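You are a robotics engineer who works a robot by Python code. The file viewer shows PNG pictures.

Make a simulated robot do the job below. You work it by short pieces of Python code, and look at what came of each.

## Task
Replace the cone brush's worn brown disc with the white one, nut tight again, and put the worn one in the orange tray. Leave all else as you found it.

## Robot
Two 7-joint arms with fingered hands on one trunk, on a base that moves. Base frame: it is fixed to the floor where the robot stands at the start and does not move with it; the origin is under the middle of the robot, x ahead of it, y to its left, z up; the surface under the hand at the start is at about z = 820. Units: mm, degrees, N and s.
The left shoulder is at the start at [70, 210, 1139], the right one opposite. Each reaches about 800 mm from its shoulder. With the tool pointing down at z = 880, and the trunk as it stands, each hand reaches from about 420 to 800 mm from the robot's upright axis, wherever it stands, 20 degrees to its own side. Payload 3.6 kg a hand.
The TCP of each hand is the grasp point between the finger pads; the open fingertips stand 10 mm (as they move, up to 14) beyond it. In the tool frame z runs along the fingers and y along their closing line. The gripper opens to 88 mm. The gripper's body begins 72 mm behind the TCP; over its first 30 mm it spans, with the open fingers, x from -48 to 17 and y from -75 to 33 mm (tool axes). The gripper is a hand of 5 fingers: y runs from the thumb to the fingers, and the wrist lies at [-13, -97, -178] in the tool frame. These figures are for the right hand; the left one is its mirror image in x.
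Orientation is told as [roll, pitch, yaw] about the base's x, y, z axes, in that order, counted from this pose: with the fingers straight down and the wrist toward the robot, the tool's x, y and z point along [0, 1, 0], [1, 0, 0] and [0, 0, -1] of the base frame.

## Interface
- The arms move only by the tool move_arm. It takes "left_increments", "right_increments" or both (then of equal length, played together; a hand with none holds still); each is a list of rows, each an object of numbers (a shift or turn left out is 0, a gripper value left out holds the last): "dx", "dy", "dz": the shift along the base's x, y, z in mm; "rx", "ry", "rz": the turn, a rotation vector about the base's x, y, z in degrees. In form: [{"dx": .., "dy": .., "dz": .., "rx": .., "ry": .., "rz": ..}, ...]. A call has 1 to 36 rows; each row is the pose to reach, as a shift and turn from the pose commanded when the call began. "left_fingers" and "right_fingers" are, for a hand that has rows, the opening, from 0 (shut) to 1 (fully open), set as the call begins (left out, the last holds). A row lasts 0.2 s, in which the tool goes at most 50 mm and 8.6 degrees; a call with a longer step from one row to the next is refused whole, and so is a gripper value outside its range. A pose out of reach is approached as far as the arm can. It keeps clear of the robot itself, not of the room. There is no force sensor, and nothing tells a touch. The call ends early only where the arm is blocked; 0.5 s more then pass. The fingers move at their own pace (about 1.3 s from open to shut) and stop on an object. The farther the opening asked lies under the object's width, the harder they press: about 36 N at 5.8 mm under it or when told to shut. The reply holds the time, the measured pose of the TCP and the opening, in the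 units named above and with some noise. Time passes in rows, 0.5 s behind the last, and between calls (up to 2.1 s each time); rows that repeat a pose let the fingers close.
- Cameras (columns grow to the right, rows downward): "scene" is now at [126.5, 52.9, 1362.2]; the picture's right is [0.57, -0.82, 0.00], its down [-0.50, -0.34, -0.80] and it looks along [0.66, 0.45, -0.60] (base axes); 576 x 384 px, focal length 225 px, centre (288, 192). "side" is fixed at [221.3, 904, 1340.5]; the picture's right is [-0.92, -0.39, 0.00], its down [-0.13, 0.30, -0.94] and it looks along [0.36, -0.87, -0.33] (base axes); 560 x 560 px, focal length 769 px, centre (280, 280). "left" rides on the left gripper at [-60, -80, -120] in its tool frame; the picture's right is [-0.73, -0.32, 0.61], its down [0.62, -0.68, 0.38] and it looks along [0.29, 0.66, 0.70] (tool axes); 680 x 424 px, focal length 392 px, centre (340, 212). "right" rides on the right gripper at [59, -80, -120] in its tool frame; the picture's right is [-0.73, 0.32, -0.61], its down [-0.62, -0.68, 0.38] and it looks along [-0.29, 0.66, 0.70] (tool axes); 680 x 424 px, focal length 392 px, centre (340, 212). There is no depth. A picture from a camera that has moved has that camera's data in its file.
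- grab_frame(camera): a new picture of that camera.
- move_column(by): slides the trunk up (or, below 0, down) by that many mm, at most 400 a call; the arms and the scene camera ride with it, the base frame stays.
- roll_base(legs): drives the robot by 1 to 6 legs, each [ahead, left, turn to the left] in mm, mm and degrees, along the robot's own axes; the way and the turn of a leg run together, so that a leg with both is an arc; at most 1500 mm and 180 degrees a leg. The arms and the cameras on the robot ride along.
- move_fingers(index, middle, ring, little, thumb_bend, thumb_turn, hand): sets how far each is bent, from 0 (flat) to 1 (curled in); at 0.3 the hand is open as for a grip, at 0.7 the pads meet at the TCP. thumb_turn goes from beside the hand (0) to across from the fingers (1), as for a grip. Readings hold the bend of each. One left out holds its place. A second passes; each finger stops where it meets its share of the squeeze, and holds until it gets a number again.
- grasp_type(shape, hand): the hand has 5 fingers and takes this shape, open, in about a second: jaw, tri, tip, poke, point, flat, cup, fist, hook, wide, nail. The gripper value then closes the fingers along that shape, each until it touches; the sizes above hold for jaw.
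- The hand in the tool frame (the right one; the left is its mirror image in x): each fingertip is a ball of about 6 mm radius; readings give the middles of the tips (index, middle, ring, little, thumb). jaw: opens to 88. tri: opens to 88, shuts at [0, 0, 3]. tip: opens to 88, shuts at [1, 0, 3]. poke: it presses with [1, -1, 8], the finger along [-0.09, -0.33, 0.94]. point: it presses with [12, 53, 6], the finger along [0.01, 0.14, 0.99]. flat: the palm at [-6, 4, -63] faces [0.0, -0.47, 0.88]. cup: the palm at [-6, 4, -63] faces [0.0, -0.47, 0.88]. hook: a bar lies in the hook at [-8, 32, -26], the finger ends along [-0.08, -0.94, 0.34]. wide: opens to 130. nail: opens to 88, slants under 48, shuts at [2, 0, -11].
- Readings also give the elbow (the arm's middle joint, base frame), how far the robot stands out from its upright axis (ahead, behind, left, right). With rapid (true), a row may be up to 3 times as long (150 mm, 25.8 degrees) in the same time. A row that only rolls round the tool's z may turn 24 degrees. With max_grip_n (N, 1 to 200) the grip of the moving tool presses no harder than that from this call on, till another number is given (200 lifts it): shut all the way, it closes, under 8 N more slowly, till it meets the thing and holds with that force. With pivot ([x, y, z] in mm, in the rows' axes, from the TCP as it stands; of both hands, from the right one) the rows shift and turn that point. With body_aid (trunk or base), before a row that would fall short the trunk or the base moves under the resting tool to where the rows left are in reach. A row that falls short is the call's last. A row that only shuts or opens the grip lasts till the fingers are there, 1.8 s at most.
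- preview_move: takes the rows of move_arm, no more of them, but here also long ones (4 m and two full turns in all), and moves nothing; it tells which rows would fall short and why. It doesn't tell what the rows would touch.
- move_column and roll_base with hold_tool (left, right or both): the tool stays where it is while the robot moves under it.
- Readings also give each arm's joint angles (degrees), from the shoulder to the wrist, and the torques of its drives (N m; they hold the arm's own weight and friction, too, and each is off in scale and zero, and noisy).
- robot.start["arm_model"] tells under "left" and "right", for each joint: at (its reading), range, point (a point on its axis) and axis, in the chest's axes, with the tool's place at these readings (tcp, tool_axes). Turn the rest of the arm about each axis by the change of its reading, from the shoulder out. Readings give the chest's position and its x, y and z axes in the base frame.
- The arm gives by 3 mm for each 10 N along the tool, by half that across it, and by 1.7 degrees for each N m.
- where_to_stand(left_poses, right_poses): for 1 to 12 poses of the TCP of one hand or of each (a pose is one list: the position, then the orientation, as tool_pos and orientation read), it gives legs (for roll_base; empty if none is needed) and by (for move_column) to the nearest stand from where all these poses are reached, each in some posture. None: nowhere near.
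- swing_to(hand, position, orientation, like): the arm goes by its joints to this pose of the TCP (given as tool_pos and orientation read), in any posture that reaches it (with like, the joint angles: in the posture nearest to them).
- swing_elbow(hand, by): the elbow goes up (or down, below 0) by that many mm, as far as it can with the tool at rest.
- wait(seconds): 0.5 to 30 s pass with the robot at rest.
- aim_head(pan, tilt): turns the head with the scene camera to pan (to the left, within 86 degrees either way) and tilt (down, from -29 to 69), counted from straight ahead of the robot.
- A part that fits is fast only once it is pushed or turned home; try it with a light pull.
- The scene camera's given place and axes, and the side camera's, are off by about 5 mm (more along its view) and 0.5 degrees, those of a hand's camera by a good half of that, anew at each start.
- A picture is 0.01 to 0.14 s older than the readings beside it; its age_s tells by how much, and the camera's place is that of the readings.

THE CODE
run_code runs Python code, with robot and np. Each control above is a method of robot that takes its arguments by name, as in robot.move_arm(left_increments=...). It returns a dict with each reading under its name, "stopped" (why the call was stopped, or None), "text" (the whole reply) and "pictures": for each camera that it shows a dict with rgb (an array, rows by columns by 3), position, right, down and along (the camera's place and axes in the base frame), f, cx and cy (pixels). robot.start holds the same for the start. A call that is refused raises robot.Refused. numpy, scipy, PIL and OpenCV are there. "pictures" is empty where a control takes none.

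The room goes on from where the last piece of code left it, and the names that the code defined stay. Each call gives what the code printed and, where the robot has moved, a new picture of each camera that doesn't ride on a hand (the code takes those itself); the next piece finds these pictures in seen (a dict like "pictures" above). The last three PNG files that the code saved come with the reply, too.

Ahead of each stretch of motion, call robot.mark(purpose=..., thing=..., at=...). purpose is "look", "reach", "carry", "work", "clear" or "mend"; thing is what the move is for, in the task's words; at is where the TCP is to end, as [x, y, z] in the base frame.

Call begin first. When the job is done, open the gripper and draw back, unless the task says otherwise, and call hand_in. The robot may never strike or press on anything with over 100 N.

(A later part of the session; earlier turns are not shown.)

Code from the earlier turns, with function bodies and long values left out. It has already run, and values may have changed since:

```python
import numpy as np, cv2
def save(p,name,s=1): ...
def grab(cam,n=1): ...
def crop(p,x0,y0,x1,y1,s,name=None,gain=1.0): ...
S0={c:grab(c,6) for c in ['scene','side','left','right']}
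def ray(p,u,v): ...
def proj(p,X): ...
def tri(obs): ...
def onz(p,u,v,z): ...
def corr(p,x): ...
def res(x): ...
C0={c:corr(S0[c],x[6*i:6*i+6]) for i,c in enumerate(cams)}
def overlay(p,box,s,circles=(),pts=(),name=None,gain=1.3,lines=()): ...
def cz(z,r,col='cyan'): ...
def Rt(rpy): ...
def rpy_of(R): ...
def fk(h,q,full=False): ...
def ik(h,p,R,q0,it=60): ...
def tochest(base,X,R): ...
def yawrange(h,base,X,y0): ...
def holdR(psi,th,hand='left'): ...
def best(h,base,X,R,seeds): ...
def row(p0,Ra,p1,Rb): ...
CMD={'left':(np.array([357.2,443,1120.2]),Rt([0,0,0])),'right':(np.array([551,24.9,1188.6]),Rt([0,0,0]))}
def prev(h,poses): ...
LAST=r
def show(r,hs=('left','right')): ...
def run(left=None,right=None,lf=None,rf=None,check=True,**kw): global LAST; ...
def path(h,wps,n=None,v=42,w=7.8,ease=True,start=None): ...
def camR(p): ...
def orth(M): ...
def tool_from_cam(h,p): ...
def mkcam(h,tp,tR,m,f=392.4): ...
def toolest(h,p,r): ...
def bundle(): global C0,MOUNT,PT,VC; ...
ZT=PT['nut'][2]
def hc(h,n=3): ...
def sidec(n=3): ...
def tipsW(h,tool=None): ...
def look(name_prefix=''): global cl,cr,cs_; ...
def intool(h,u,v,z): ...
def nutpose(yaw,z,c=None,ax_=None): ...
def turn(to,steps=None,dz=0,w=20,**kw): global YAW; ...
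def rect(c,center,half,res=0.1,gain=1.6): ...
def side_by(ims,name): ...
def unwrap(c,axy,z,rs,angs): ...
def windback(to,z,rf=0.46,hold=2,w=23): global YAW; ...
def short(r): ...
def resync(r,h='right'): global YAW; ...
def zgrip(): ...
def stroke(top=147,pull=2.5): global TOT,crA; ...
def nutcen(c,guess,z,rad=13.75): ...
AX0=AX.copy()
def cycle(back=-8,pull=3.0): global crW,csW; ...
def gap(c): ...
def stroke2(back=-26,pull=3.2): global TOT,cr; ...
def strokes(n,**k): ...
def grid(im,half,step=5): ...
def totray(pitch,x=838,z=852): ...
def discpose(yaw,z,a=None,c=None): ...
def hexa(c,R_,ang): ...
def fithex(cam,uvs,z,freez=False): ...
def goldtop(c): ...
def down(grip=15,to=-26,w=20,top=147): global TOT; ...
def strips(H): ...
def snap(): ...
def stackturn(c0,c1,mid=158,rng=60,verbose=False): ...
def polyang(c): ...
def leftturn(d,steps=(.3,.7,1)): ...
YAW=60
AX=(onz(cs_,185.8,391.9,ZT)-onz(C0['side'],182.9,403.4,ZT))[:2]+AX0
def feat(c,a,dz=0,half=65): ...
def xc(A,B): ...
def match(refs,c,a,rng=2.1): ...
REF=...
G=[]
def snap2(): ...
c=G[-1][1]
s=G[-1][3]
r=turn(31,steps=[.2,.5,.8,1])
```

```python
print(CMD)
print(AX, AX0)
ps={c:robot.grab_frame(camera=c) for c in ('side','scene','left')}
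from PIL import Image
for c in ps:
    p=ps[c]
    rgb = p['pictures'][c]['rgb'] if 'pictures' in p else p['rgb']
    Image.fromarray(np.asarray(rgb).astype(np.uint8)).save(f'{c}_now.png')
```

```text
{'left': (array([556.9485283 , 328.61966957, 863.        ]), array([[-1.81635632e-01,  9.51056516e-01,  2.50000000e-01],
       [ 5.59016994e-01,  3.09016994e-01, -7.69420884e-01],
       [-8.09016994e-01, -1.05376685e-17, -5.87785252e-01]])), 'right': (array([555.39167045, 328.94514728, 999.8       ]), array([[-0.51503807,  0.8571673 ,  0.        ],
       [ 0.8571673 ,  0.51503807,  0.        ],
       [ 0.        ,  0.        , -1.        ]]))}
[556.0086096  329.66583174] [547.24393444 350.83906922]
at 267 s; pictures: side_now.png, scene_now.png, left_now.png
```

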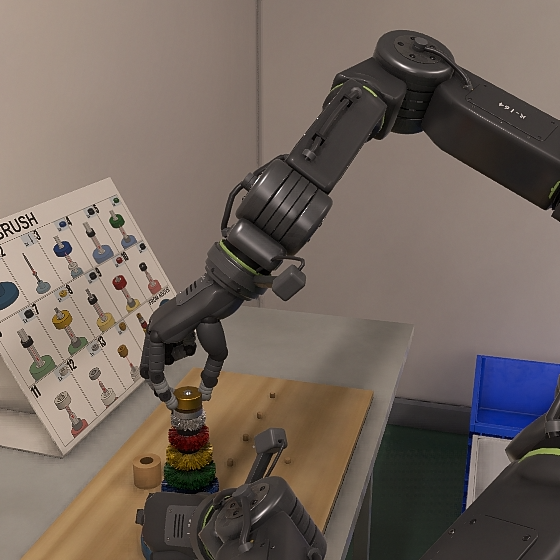

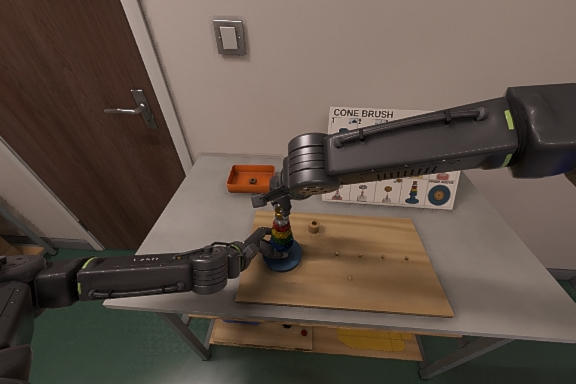

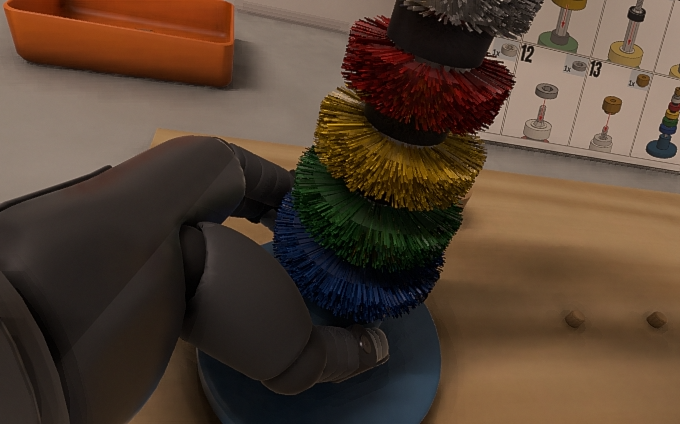

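```python
p0,R0=CMD['right']
end=np.array([560,130,1085.])
robot.mark(purpose="clear",thing="nut",at=list(map(float,end)))
rows=[CMD['right']]*3+path('right',[(p0+[0,0,25],R0),(p0+[0,-12,55],R0),(p0+[0,-80,80],Rt([0,0,27])),(end,Rt([0,0,20]))])
print(len(rows));print(np.round([r[0] for r in rows],1))
r=run(None,rows,rf=0.8)
print(r['text'])
```

```text
13
[[ 555.4  328.9  999.8]
 [ 555.4  328.9  999.8]
 [ 555.4  328.9  999.8]
 [ 555.4  328.9 1019. ]
 [ 555.4  317.1 1054.7]
 [ 555.4  298.4 1067.4]
 [ 555.4  287.1 1072.3]
 [ 555.4  274.5 1075.9]
 [ 555.4  249.  1079.8]
 [ 556.4  210.7 1082.8]
 [ 558.   172.3 1084.4]
 [ 559.4  143.5 1084.9]
 [ 560.   130.  1085. ]]
t: 271.9
left_tool_pos: [558.0, 329.4, 863.8]
left_orientation: [-54.0, -0.1, 18.0]
left_opening: 27.1
left_shape: tri
left_bend: [0.58, 0.56, 1.0, 1.0, 0.55, 1.0]
left_fingertips: [[-8.4, 18.9, 3.6], [5.8, 22.3, 2.7], [20.8, -4.2, -54.3], [29.9, -5.3, -59.2], [-0.8, -24.5, 1.8]]
left_joint angles: [45.5, 58.3, -79.5, 128.5, -2.2, -44.1, 136.4]
left_joint torques: [8.6, 2.53, 6.48, 5.29, -0.63, 0.52, -0.05]
left_elbow: [297.3, 703.8, 1013.3]
right_tool_pos: [559.3, 130.1, 1085.2]
right_orientation: [-0.1, 0.0, 51.2]
right_opening: 70.6
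right_shape: tri
right_bend: [0.37, 0.38, 0.95, 0.96, 0.39, 0.98]
right_fingertips: [[7.4, 42.8, 4.0], [-7.1, 41.4, 2.9], [-20.6, -6.1, -47.0], [-30.0, -6.4, -51.3], [0.5, -41.6, 1.7]]
right_joint angles: [119.1, 54.0, -101.0, 115.9, 103.5, -57.6, 11.6]
right_joint torques: [9.07, -3.67, 7.05, -3.17, -0.23, 0.63, -0.01]
right_elbow: [341.7, -193.1, 1233.2]
right joints allow a turn about the tool's z of: [130.0, -70.0]
trunk travel left (down, up): [-675.0, 265.0]
robot x, y, heading: [89.5, 246.9, 0.1]
stands out: [522.0, 267.0, 522.0, 509.0]
chest position: [93.2, 247.1, 1139.5]
chest axes: [[1.0, -0.0001, -0.0026], [0.0001, 1.0, -0.0003], [0.0026, 0.0003, 1.0]]
head pan, tilt: [10.1, 42.1]
at 272 s; pictures: scene, side
```

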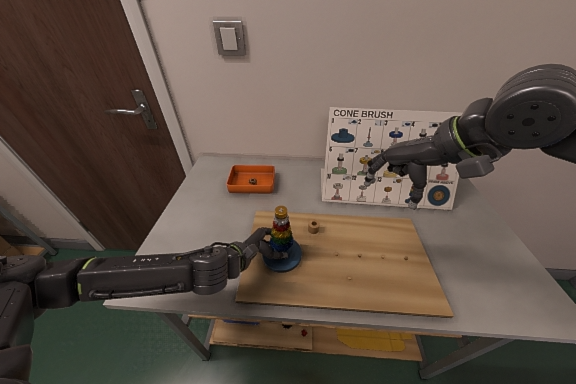

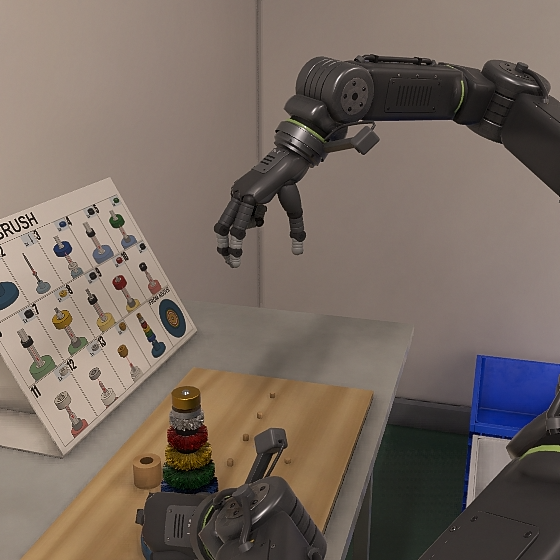

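```python
R0=np.array([[0,1,0],[1,0,0],[0,0,-1.]])
print(np.round(Rt([0,0,31]),3))
pl,Rl=CMD['left']
d=np.array([*(AX0-AX),0.])
robot.mark(purpose="mend",thing="cone brush",at=list(map(float,pl+d)))
s=np.array([.08,.26,.5,.74,.92,1.])
r=run([(pl+d*k,Rl) for k in s],None)
print(r['left_tool_pos'],r['left_orientation'],r['left_opening'],r['left_fingertips'])
pL=robot.grab_frame(camera='left');pL=pL['pictures']['left'] if 'pictures' in pL else pL
Image.fromarray(np.asarray(pL['rgb']).astype(np.uint8)).save('left_now.png')
```

```text
[[-0.515  0.857  0.   ]
 [ 0.857  0.515  0.   ]
 [ 0.     0.    -1.   ]]
[549.7, 342.4, 863.8] [-54.0, -0.1, 17.7] 26.5 [[-10.0, 20.0, 3.0], [5.8, 21.2, 4.0], [20.8, -4.2, -54.3], [29.9, -5.3, -59.2], [-3.6, -24.1, 2.1]]
at 273 s; pictures: scene, side, left_now.png
```

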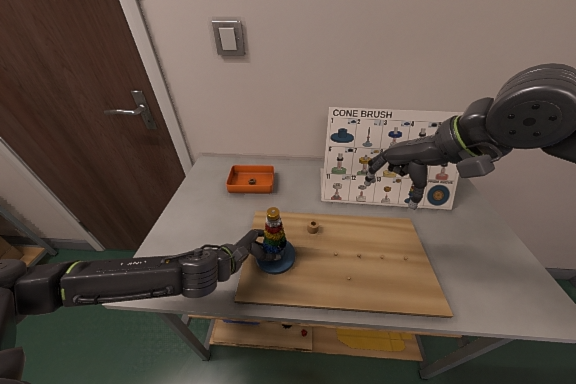

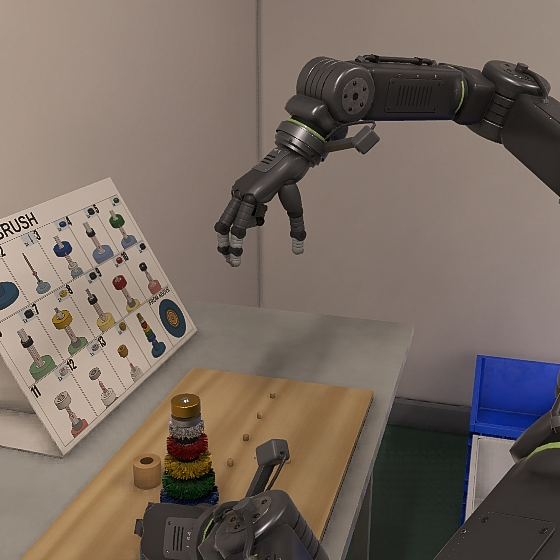

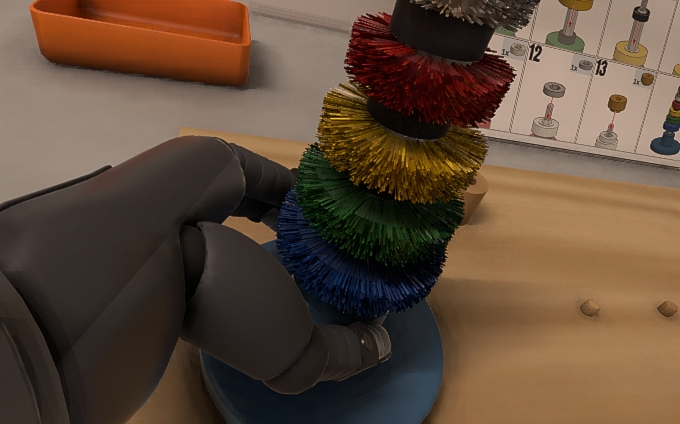

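```python
s=sidec(4)
s0={**C0['side'],'rgb':S0['side']['rgb']}
cir=lambda a:[((*a,1001.7),14,'cyan')]
side_by([overlay(s0,(120,370,260,560),4,cir(AX0),lines=[([[*AX0,840],[*AX0,1003]],'cyan')]),overlay(s,(120,370,260,560),4,cir(AX0),lines=[([[*AX0,840],[*AX0,1003]],'cyan')])],'a.png')
sc=grab('scene',4)
crop(sc,220,150,340,290,6,'b.png',1.3)
```

```text
at 273 s; pictures: a.png, b.png
```

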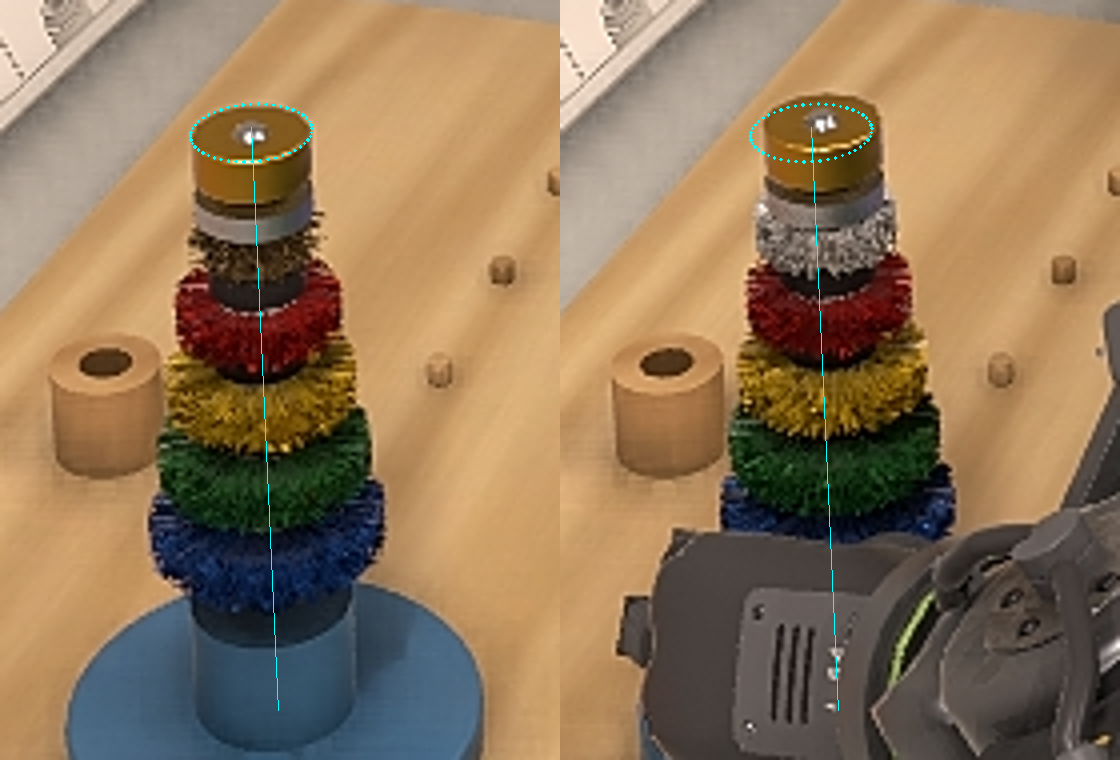

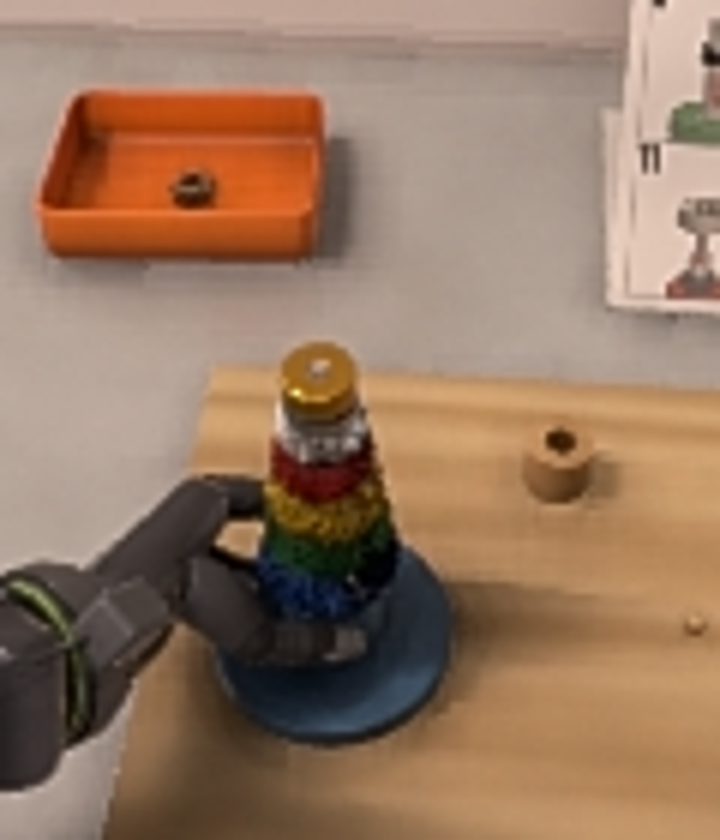

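```python
pl,Rl=CMD['left']
z=Rl[:,2]
pa=pl+np.array([1.,-5.,0])   # take the pull off as the fingers open
end=pl-z*150+np.array([0,0,10.])
robot.mark(purpose="clear",thing="cone brush",at=list(map(float,end)))
rows=[(pa,Rl)]*4+path('left',[(pl-z*75,Rl),(end,Rl)],start=(pa,Rl))
print(np.round([q[0] for q in rows],1))
r=run(rows,None,lf=1.0)
print(r['text'])
l=hc('left',3);s=sidec(4)
Image.fromarray(np.clip(l['rgb']*1.2,0,255).astype(np.uint8)).save('left_now.png')
side_by([overlay(s0,(120,370,260,560),4,cir(AX0)),overlay(s,(120,370,260,560),4,cir(AX0))],'a.png')
```

```text
[[549.2 344.8 863. ]
 [549.2 344.8 863. ]
 [549.2 344.8 863. ]
 [549.2 344.8 863. ]
 [544.7 359.1 872. ]
 [536.  386.9 891.2]
 [527.5 413.5 912. ]
 [519.3 438.9 934.6]
 [513.4 457.  952.5]
 [510.7 465.2 961.2]]
t: 276.0
left_tool_pos: [511.6, 465.4, 960.5]
left_orientation: [-54.0, 0.0, 17.9]
left_opening: 80.4
left_shape: tri
left_bend: [0.3, 0.3, 0.95, 0.96, 0.35, 0.97]
left_fingertips: [[-8.0, 48.9, 2.2], [7.7, 50.4, 2.9], [21.2, -6.0, -47.5], [31.3, -6.8, -52.3], [0.1, -49.7, 0.7]]
left_joint angles: [48.7, 96.0, -71.2, 140.8, 20.3, -20.4, 128.0]
left_joint torques: [2.65, 6.94, 5.27, 1.52, -0.07, 0.37, -0.18]
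left_elbow: [162.3, 765.5, 1146.9]
right_tool_pos: [560.8, 129.2, 1085.5]
right_orientation: [-0.1, -0.1, 51.1]
right_opening: 70.6
right_shape: tri
right_bend: [0.37, 0.38, 0.95, 0.96, 0.39, 0.98]
right_fingertips: [[7.4, 42.8, 4.0], [-7.1, 41.4, 2.9], [-20.6, -6.1, -47.0], [-30.0, -6.4, -51.3], [0.5, -41.6, 1.7]]
right_joint angles: [119.0, 53.9, -101.1, 115.7, 103.5, -57.5, 11.6]
right_joint torques: [8.46, -4.06, 7.19, -2.67, -0.18, 0.63, 0.02]
right_elbow: [342.5, -194.7, 1230.4]
left joints allow a turn about the tool's z of: [10.0, -160.0]
trunk travel left (down, up): [-675.0, 265.0]
robot x, y, heading: [89.5, 246.9, 0.1]
stands out: [522.0, 267.0, 586.0, 508.0]
chest position: [93.5, 246.4, 1139.6]
chest axes: [[1.0, -0.0001, -0.0019], [0.0001, 1.0, -0.0005], [0.0019, 0.0005, 1.0]]
head pan, tilt: [10.1, 42.1]
at 277 s; pictures: scene, side, left_now.png, a.png
```

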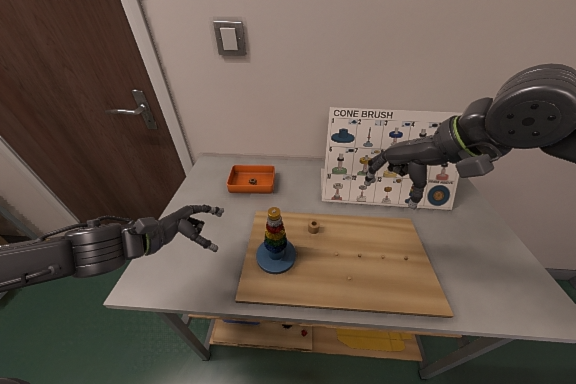

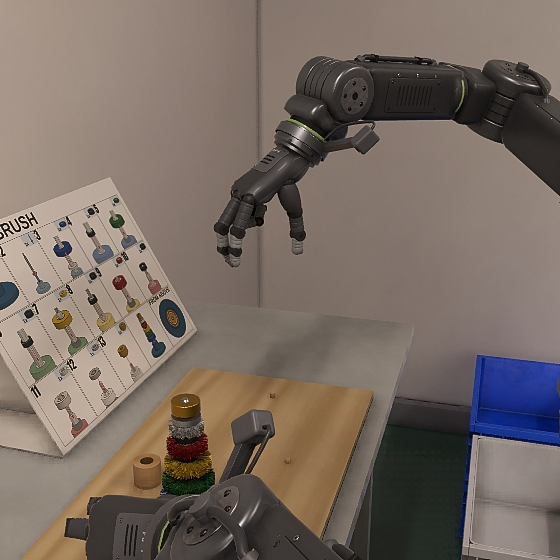

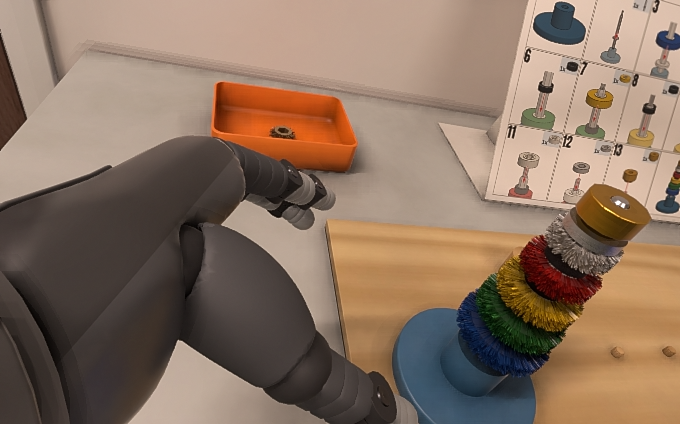

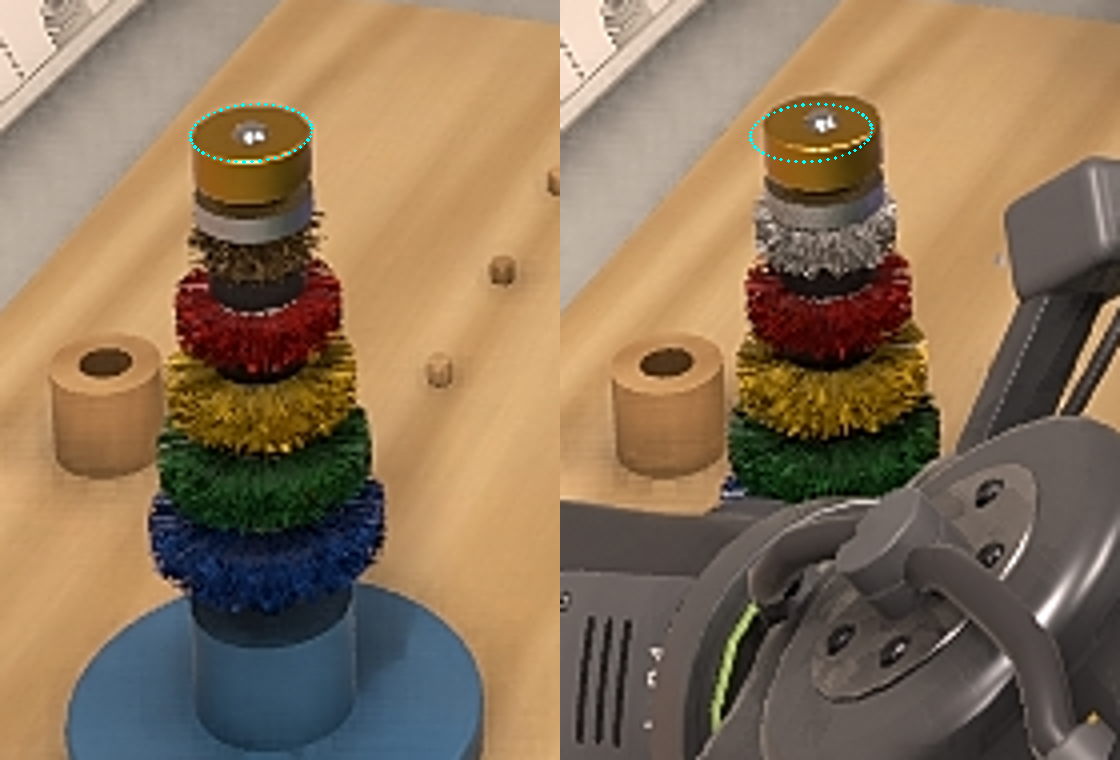

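```python
s=sidec(8)
side_by([crop(s0,160,385,210,445,11,None,1.3),crop(s,162,382,212,442,11,None,1.3)],'a.png')
l=hc('left',6)
side_by([crop(l,540,170,660,300,5,None,1.2),crop(l,240,95,330,165,6,None,1.2)],'b.png')
try:
    a=onz(l,620,203,1003.2)[:2];print('axis now',a,'from start',a-AX0)
    print(match(REF,l,a))
except Exception as e: print(e)
```

```text
axis now [545.84532124 347.75141406] from start [-1.3986132  -3.08765516]
[('cl0', -8, 0.18, 0.17), ('L2', 90, 0.18, 0.16), ('R2', -18, 0.21, 0.18), ('crN', -138, 0.15, 0.15), ('crW0', -13, 0.19, 0.19), ('clB0', -16, 0.18, 0.15), ('clB1', -13, 0.27, 0.15), ('H147', -153, 0.16, 0.15), ('cN', 48, 0.16, 0.13)]
at 280 s; pictures: a.png, b.png
```

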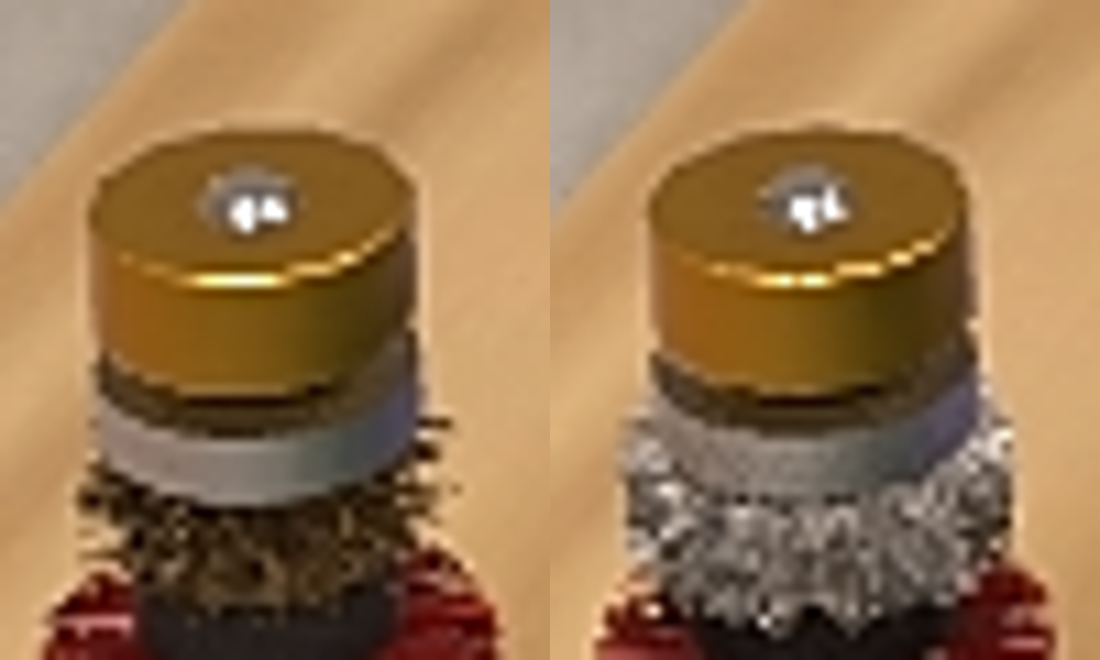

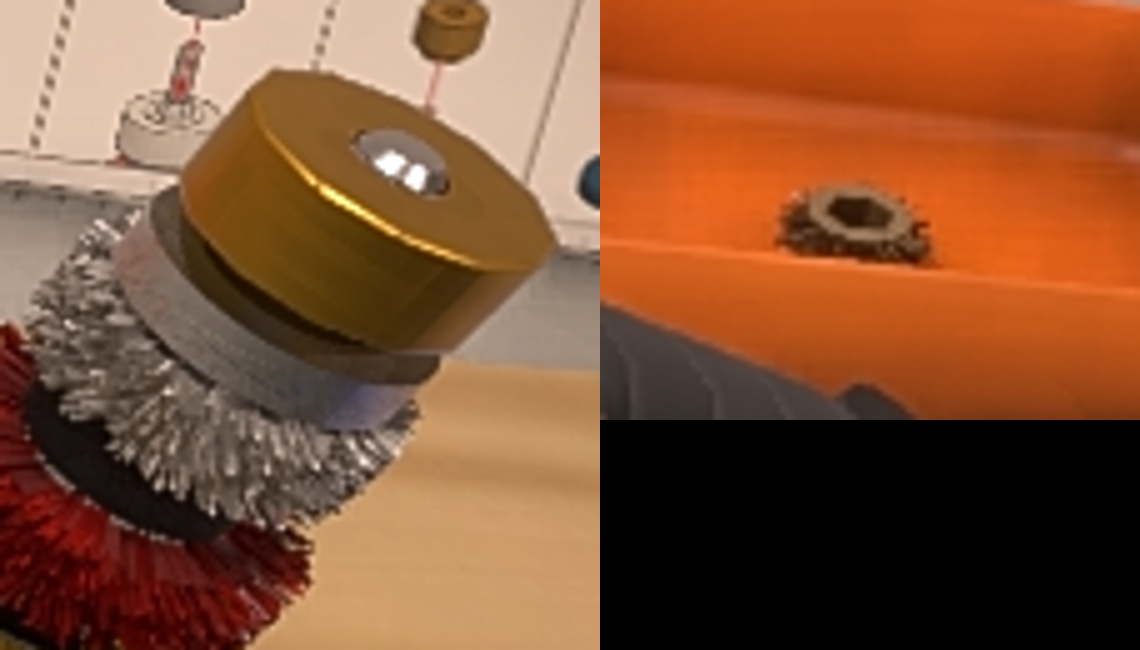

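Request:
hand_in()

```text
Handed in.
```

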